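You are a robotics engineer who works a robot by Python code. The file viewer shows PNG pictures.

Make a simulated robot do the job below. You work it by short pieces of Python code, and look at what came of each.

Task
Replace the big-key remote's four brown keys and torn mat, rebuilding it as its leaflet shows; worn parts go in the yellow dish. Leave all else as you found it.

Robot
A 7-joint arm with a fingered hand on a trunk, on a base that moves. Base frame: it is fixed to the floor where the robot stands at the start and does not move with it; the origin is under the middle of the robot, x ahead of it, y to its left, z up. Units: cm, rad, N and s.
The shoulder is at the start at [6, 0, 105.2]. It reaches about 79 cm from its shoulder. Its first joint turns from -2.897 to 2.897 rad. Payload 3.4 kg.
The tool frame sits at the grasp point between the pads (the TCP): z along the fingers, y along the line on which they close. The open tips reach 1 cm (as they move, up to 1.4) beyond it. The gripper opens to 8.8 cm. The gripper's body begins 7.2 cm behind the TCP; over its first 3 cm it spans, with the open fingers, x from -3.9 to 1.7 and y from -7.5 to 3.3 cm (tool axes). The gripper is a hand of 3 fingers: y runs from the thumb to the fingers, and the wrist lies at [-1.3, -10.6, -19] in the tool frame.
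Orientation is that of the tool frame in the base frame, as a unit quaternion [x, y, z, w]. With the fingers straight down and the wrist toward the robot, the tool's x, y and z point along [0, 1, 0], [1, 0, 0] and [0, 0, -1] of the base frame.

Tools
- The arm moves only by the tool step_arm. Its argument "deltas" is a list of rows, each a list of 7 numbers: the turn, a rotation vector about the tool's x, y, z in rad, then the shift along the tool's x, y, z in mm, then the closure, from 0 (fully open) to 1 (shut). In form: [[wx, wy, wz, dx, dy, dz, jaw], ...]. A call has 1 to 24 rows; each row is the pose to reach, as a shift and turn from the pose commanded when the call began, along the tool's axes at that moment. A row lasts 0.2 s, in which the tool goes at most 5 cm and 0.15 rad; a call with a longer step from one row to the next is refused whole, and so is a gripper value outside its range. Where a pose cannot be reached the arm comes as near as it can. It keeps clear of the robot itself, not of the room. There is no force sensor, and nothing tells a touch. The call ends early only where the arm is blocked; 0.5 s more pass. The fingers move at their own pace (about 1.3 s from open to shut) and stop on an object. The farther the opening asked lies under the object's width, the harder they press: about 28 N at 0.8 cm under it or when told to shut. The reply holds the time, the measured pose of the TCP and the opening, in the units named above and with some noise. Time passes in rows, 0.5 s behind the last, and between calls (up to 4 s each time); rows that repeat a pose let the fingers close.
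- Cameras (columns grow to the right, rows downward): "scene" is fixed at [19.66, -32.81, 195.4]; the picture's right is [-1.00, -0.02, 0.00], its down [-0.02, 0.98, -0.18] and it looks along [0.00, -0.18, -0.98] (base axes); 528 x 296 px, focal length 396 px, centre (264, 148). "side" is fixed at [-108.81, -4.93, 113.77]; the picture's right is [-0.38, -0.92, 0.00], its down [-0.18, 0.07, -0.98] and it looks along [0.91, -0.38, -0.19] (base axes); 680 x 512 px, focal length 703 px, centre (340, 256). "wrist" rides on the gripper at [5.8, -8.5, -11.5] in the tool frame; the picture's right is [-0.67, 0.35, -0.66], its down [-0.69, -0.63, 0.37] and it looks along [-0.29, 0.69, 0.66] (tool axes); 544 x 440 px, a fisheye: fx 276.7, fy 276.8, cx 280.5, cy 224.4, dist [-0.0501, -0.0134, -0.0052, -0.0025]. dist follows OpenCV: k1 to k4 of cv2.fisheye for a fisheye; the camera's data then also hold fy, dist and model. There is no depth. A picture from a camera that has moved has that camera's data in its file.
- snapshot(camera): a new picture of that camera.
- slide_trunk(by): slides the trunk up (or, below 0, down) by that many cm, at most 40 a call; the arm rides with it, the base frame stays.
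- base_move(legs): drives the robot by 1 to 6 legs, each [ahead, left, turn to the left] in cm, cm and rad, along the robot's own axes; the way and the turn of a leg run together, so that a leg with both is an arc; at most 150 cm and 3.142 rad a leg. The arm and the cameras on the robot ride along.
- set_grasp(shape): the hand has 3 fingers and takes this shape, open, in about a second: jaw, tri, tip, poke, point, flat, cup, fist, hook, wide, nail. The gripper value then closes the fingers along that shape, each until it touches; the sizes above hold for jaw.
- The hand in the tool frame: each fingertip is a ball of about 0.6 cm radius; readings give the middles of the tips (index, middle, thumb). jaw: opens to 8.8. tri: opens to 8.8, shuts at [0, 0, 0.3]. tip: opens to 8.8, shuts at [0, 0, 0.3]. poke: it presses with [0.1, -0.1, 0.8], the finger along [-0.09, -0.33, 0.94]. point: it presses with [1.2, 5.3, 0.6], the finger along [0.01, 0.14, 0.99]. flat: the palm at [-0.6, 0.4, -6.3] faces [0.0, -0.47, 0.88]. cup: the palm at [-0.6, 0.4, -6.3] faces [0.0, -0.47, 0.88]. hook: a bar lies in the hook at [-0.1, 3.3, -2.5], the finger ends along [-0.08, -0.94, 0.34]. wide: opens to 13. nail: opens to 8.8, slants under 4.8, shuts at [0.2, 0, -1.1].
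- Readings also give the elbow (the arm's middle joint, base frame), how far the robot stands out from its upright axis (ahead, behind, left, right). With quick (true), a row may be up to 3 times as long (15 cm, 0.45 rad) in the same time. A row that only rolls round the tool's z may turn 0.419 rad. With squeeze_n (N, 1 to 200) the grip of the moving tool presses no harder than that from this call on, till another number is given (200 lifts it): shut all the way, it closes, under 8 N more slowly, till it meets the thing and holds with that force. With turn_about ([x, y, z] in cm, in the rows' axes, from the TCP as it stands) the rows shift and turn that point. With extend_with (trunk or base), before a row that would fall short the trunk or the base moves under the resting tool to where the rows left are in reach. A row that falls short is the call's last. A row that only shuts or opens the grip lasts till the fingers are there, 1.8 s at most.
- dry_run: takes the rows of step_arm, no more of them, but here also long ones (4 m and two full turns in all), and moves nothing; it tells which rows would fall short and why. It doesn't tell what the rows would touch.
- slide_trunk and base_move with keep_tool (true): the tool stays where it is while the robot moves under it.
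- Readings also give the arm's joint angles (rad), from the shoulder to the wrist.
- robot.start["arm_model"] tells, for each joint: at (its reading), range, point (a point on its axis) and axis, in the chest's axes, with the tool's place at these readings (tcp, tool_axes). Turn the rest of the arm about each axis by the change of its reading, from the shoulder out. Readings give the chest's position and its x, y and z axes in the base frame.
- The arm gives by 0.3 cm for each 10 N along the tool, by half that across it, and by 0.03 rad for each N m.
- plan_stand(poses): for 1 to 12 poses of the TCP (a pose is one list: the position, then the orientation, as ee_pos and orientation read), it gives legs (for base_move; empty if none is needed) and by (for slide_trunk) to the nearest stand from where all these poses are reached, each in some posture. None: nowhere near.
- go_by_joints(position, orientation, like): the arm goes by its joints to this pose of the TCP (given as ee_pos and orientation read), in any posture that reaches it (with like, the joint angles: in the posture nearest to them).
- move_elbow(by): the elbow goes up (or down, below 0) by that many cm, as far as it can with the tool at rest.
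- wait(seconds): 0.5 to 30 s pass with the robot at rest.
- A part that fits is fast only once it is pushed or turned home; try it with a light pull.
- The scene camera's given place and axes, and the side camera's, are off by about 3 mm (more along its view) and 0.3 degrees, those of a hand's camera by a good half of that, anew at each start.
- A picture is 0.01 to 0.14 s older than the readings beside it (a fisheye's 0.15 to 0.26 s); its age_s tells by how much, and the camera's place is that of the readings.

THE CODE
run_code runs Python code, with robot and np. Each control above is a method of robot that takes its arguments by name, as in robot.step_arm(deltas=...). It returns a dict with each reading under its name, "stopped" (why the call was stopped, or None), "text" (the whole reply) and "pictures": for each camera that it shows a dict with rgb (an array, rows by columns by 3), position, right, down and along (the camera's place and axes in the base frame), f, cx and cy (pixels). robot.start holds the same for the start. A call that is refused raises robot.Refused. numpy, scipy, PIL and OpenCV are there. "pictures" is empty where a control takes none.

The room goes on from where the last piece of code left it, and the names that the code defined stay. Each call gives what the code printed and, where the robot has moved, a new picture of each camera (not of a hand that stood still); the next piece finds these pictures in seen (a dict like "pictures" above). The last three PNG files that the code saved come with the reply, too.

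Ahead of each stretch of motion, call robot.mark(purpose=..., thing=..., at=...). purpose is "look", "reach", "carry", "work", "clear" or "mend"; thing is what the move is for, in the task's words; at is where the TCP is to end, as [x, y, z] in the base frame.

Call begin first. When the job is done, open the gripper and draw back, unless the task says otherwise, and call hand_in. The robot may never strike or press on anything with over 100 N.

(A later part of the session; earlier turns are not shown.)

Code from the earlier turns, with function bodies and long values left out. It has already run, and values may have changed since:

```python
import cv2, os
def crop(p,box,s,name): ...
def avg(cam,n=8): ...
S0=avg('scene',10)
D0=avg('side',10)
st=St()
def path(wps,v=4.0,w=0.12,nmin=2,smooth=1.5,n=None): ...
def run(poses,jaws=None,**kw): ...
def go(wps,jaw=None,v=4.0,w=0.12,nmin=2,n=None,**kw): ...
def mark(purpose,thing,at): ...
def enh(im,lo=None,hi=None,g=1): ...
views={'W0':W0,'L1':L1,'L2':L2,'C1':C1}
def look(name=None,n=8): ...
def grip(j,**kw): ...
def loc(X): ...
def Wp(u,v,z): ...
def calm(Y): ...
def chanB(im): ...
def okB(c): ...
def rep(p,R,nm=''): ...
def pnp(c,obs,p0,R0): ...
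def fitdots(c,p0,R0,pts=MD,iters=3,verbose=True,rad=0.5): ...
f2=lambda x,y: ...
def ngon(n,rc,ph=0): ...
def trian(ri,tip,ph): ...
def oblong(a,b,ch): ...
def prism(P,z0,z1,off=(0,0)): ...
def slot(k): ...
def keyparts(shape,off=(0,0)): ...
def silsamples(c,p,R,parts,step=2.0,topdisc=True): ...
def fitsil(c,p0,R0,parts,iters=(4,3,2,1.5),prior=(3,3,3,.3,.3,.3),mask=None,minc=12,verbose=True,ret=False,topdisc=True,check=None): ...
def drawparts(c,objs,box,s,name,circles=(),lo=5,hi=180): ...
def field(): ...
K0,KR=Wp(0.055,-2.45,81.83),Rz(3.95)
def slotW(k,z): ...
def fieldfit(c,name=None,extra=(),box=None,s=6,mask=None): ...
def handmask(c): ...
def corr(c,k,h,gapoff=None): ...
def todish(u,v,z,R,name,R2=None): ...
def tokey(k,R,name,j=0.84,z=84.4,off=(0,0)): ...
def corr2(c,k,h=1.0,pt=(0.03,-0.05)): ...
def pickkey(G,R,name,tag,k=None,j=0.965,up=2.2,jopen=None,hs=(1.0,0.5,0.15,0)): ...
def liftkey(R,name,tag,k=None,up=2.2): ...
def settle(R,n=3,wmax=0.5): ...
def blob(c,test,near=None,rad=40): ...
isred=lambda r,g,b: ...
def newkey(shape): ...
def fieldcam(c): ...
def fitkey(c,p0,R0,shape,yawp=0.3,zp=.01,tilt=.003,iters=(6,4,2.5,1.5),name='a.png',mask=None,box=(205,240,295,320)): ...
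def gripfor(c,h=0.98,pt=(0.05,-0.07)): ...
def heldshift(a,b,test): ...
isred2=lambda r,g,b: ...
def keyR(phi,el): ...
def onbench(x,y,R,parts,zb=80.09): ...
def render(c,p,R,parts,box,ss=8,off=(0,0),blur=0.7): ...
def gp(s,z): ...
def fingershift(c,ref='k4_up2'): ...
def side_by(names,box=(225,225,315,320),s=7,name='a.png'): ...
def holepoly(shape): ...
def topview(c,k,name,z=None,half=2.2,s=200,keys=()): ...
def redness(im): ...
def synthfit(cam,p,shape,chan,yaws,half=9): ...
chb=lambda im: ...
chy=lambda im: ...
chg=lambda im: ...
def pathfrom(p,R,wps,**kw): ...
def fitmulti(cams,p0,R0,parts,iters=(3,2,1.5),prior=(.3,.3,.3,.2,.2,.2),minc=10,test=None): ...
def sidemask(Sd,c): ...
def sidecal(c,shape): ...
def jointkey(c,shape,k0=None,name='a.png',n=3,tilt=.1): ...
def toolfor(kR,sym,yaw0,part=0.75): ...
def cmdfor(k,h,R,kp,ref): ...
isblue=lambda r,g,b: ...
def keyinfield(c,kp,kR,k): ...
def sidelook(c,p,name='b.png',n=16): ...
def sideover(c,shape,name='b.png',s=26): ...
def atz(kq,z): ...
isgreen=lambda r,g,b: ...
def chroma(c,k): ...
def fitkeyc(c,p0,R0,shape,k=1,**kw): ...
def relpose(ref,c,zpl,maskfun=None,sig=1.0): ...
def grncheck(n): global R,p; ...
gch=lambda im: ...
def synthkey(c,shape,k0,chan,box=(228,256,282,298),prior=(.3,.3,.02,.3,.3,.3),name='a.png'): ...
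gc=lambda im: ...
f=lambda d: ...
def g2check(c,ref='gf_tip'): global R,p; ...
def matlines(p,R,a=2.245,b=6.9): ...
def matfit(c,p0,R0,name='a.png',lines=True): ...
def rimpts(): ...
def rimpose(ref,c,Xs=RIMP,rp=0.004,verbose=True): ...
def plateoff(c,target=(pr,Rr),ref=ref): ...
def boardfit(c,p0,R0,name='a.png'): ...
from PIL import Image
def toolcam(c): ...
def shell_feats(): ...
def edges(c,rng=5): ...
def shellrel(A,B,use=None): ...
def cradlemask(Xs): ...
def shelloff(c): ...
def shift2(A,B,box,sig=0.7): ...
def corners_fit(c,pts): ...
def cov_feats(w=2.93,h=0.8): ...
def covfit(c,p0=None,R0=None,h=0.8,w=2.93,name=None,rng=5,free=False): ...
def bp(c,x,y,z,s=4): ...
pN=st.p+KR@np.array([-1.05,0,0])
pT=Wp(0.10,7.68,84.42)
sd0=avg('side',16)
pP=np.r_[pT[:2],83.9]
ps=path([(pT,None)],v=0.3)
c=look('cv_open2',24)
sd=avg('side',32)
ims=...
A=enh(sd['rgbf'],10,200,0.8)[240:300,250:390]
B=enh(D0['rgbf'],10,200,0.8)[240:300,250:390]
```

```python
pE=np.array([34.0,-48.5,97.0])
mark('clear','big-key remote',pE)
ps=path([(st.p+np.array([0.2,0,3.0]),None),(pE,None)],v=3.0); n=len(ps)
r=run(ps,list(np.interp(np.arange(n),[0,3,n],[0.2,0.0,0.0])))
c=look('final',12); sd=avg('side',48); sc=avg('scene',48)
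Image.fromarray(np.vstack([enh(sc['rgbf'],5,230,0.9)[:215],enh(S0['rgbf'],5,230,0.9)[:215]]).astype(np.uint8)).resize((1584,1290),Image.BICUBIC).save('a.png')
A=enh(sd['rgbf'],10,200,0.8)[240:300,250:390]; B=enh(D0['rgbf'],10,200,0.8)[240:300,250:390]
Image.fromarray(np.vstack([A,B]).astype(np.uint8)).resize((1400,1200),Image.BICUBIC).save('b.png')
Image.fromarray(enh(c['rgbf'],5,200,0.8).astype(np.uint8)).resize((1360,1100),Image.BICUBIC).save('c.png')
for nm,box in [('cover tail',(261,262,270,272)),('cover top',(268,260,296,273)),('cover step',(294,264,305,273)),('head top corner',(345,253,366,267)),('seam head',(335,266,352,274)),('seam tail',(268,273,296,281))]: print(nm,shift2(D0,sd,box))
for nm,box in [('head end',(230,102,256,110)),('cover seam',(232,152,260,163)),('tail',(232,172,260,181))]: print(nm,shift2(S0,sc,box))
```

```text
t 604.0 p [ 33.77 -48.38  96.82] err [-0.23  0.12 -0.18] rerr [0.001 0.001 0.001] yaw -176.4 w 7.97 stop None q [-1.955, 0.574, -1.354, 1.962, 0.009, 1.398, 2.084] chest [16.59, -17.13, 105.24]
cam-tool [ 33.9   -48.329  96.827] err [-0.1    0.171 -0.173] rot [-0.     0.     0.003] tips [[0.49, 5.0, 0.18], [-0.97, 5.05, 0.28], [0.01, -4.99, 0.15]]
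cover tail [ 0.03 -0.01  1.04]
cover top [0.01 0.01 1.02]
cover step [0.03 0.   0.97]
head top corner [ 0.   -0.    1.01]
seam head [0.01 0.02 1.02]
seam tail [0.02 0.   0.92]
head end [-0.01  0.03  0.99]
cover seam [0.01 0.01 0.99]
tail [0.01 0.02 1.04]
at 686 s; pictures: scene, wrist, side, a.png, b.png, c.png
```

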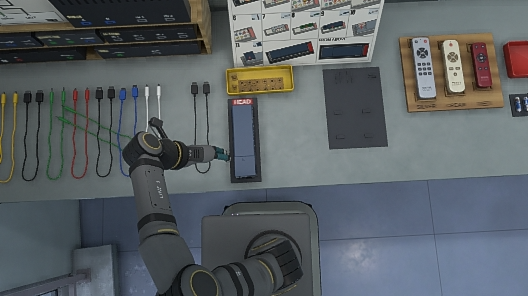

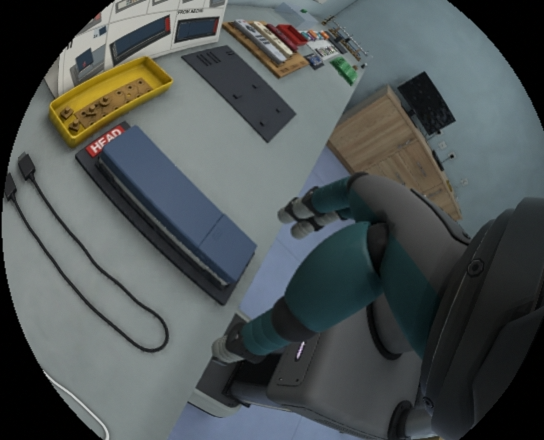

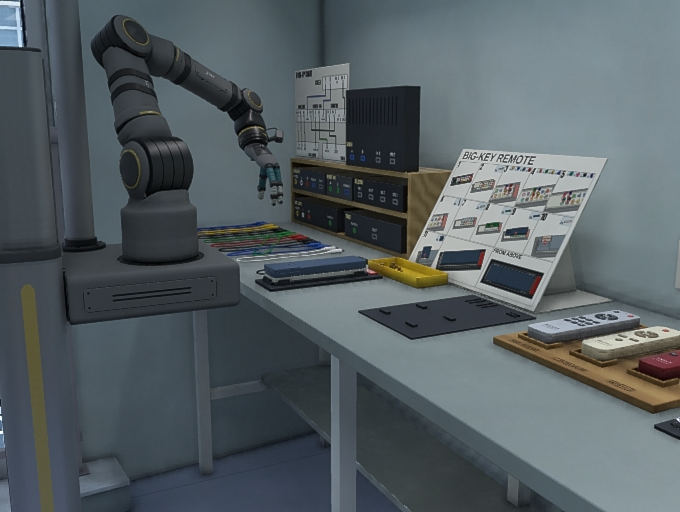

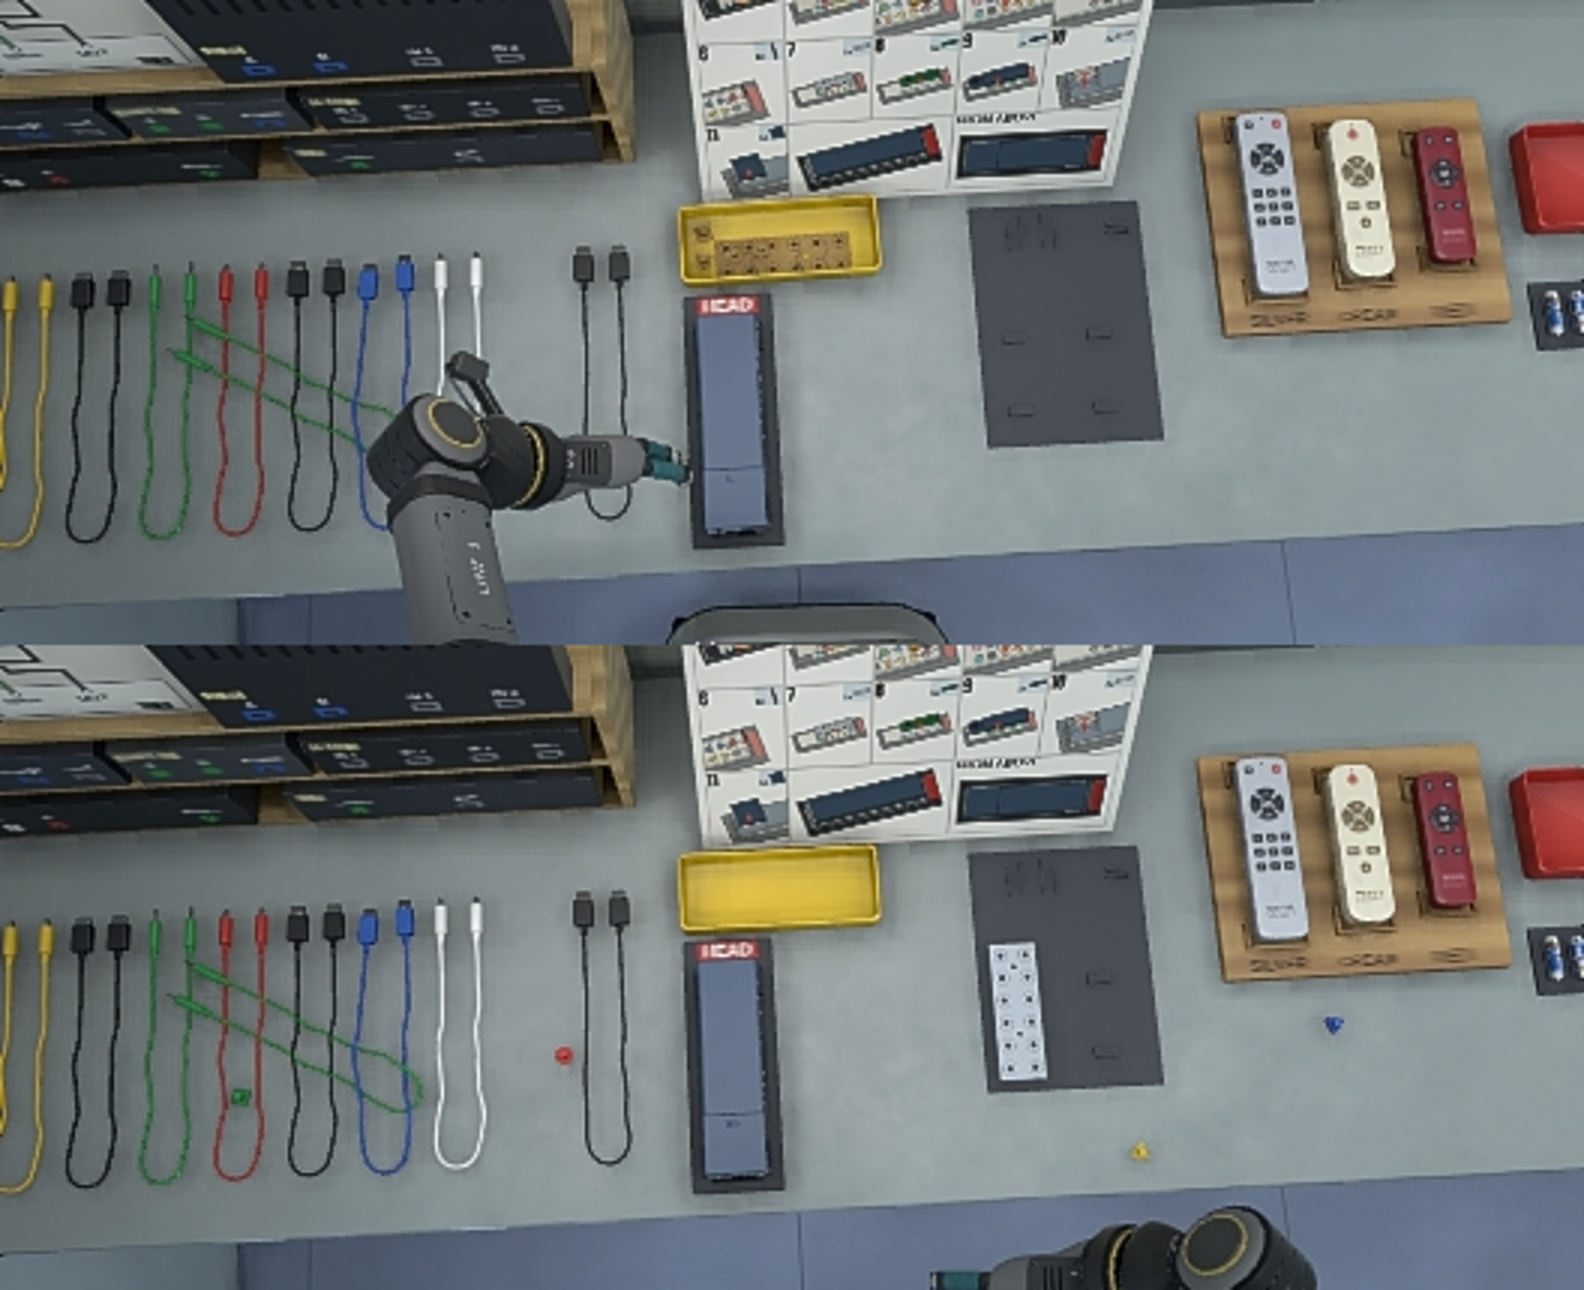

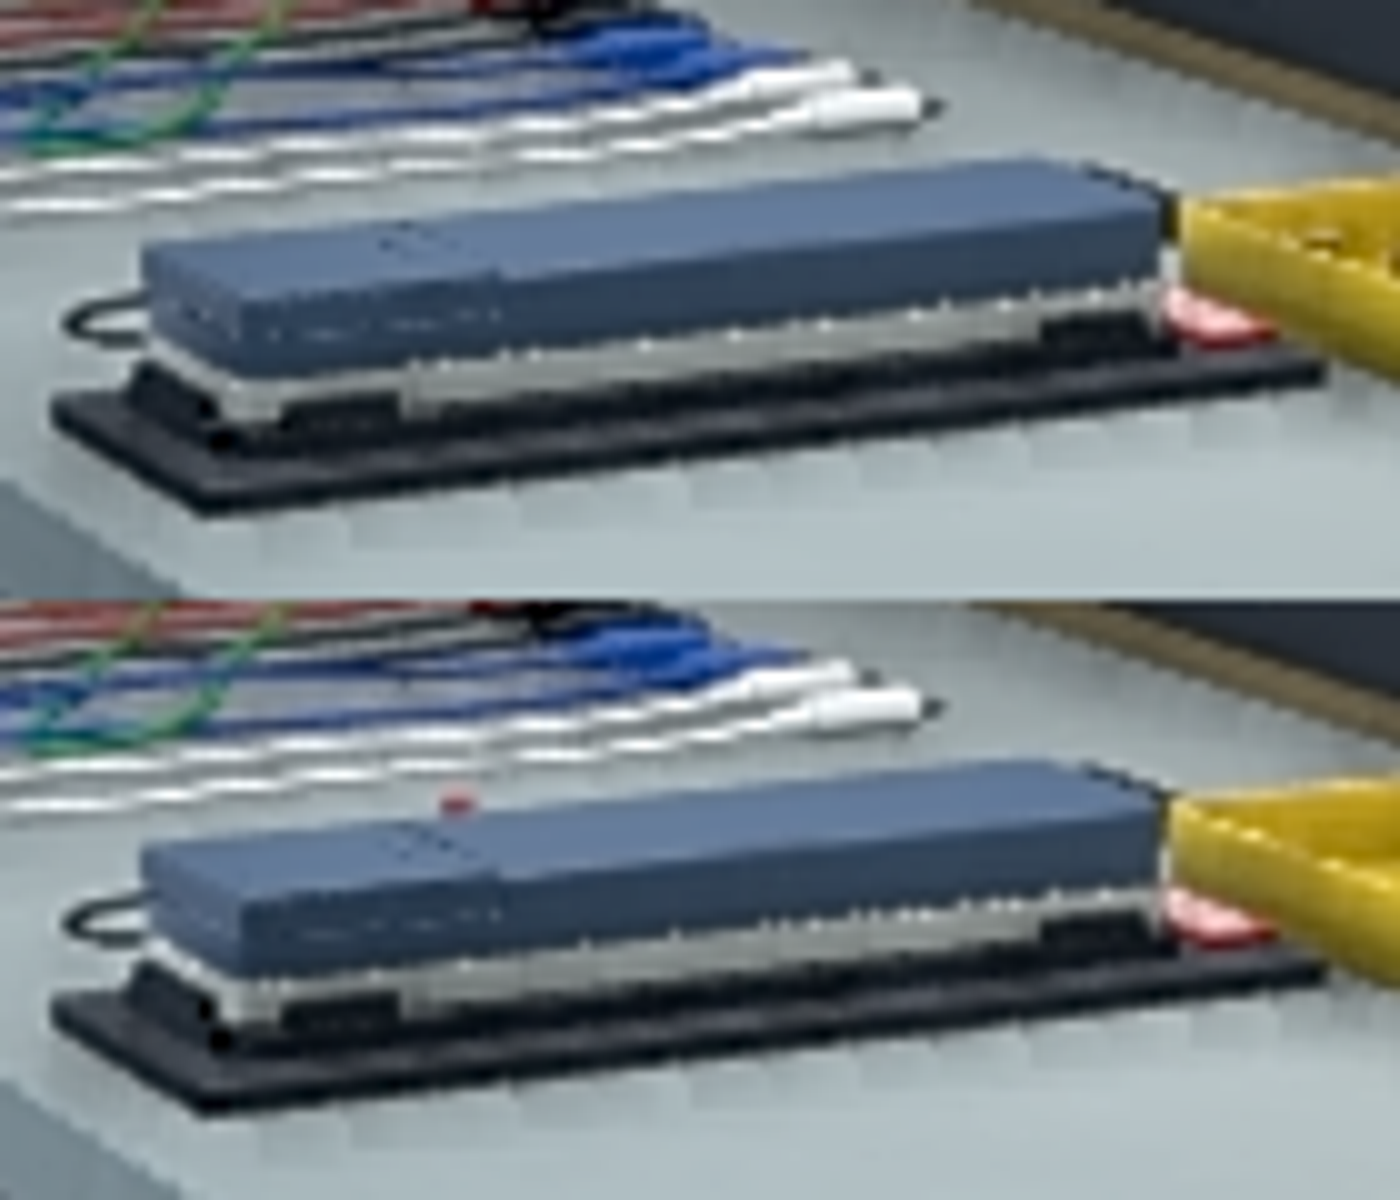

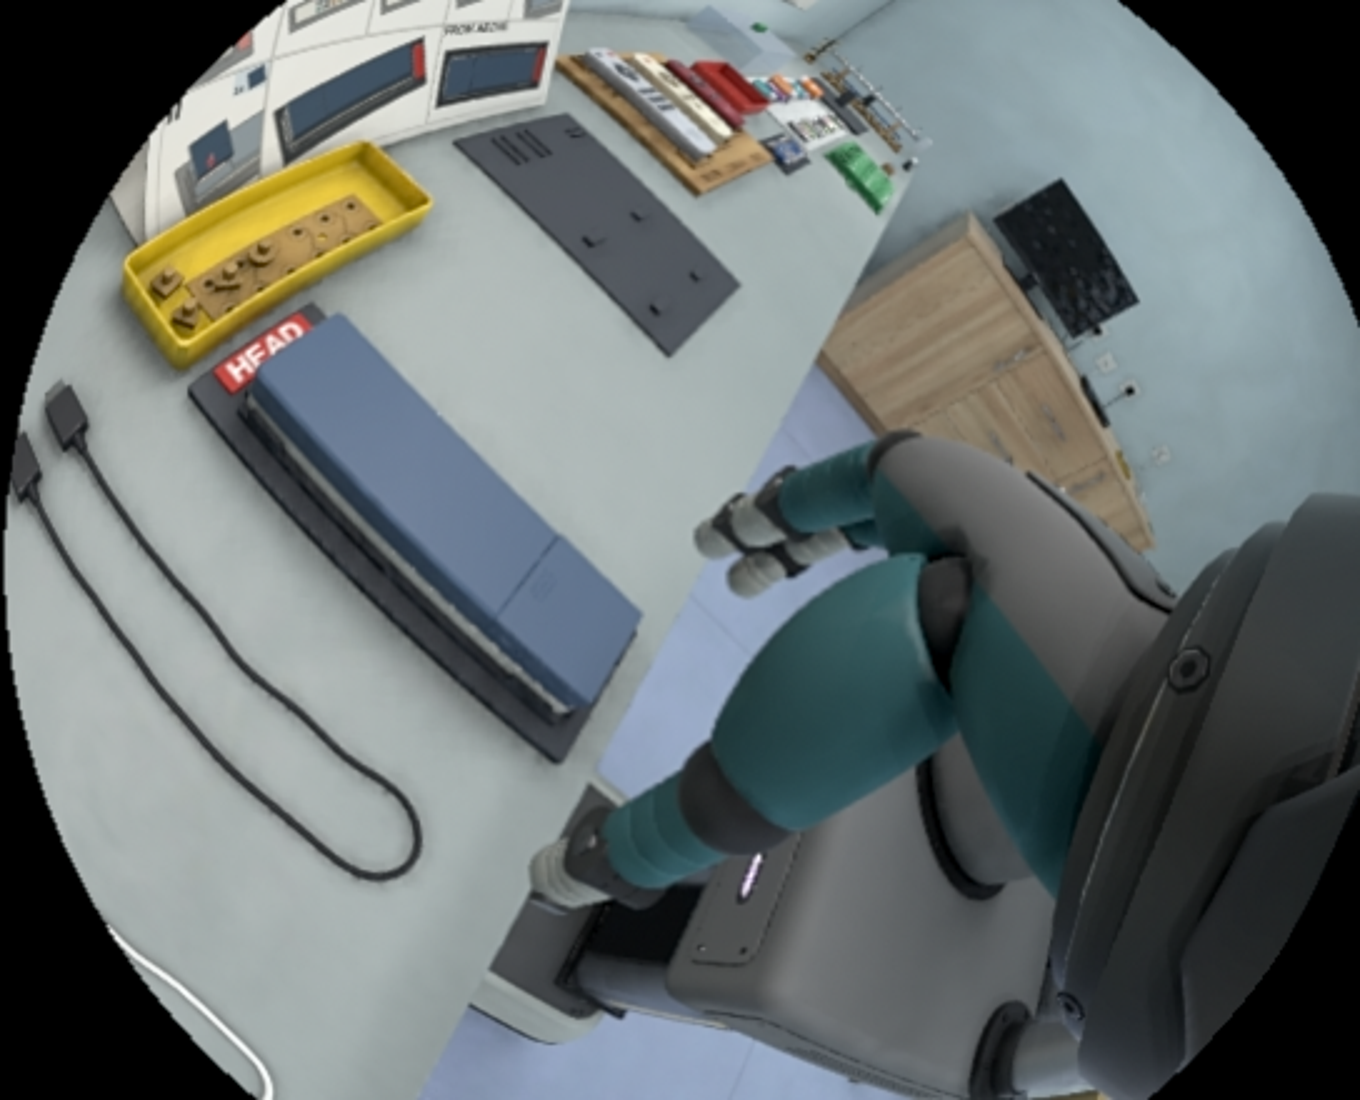

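Request:
hand_in()

```text
Handed in.
```

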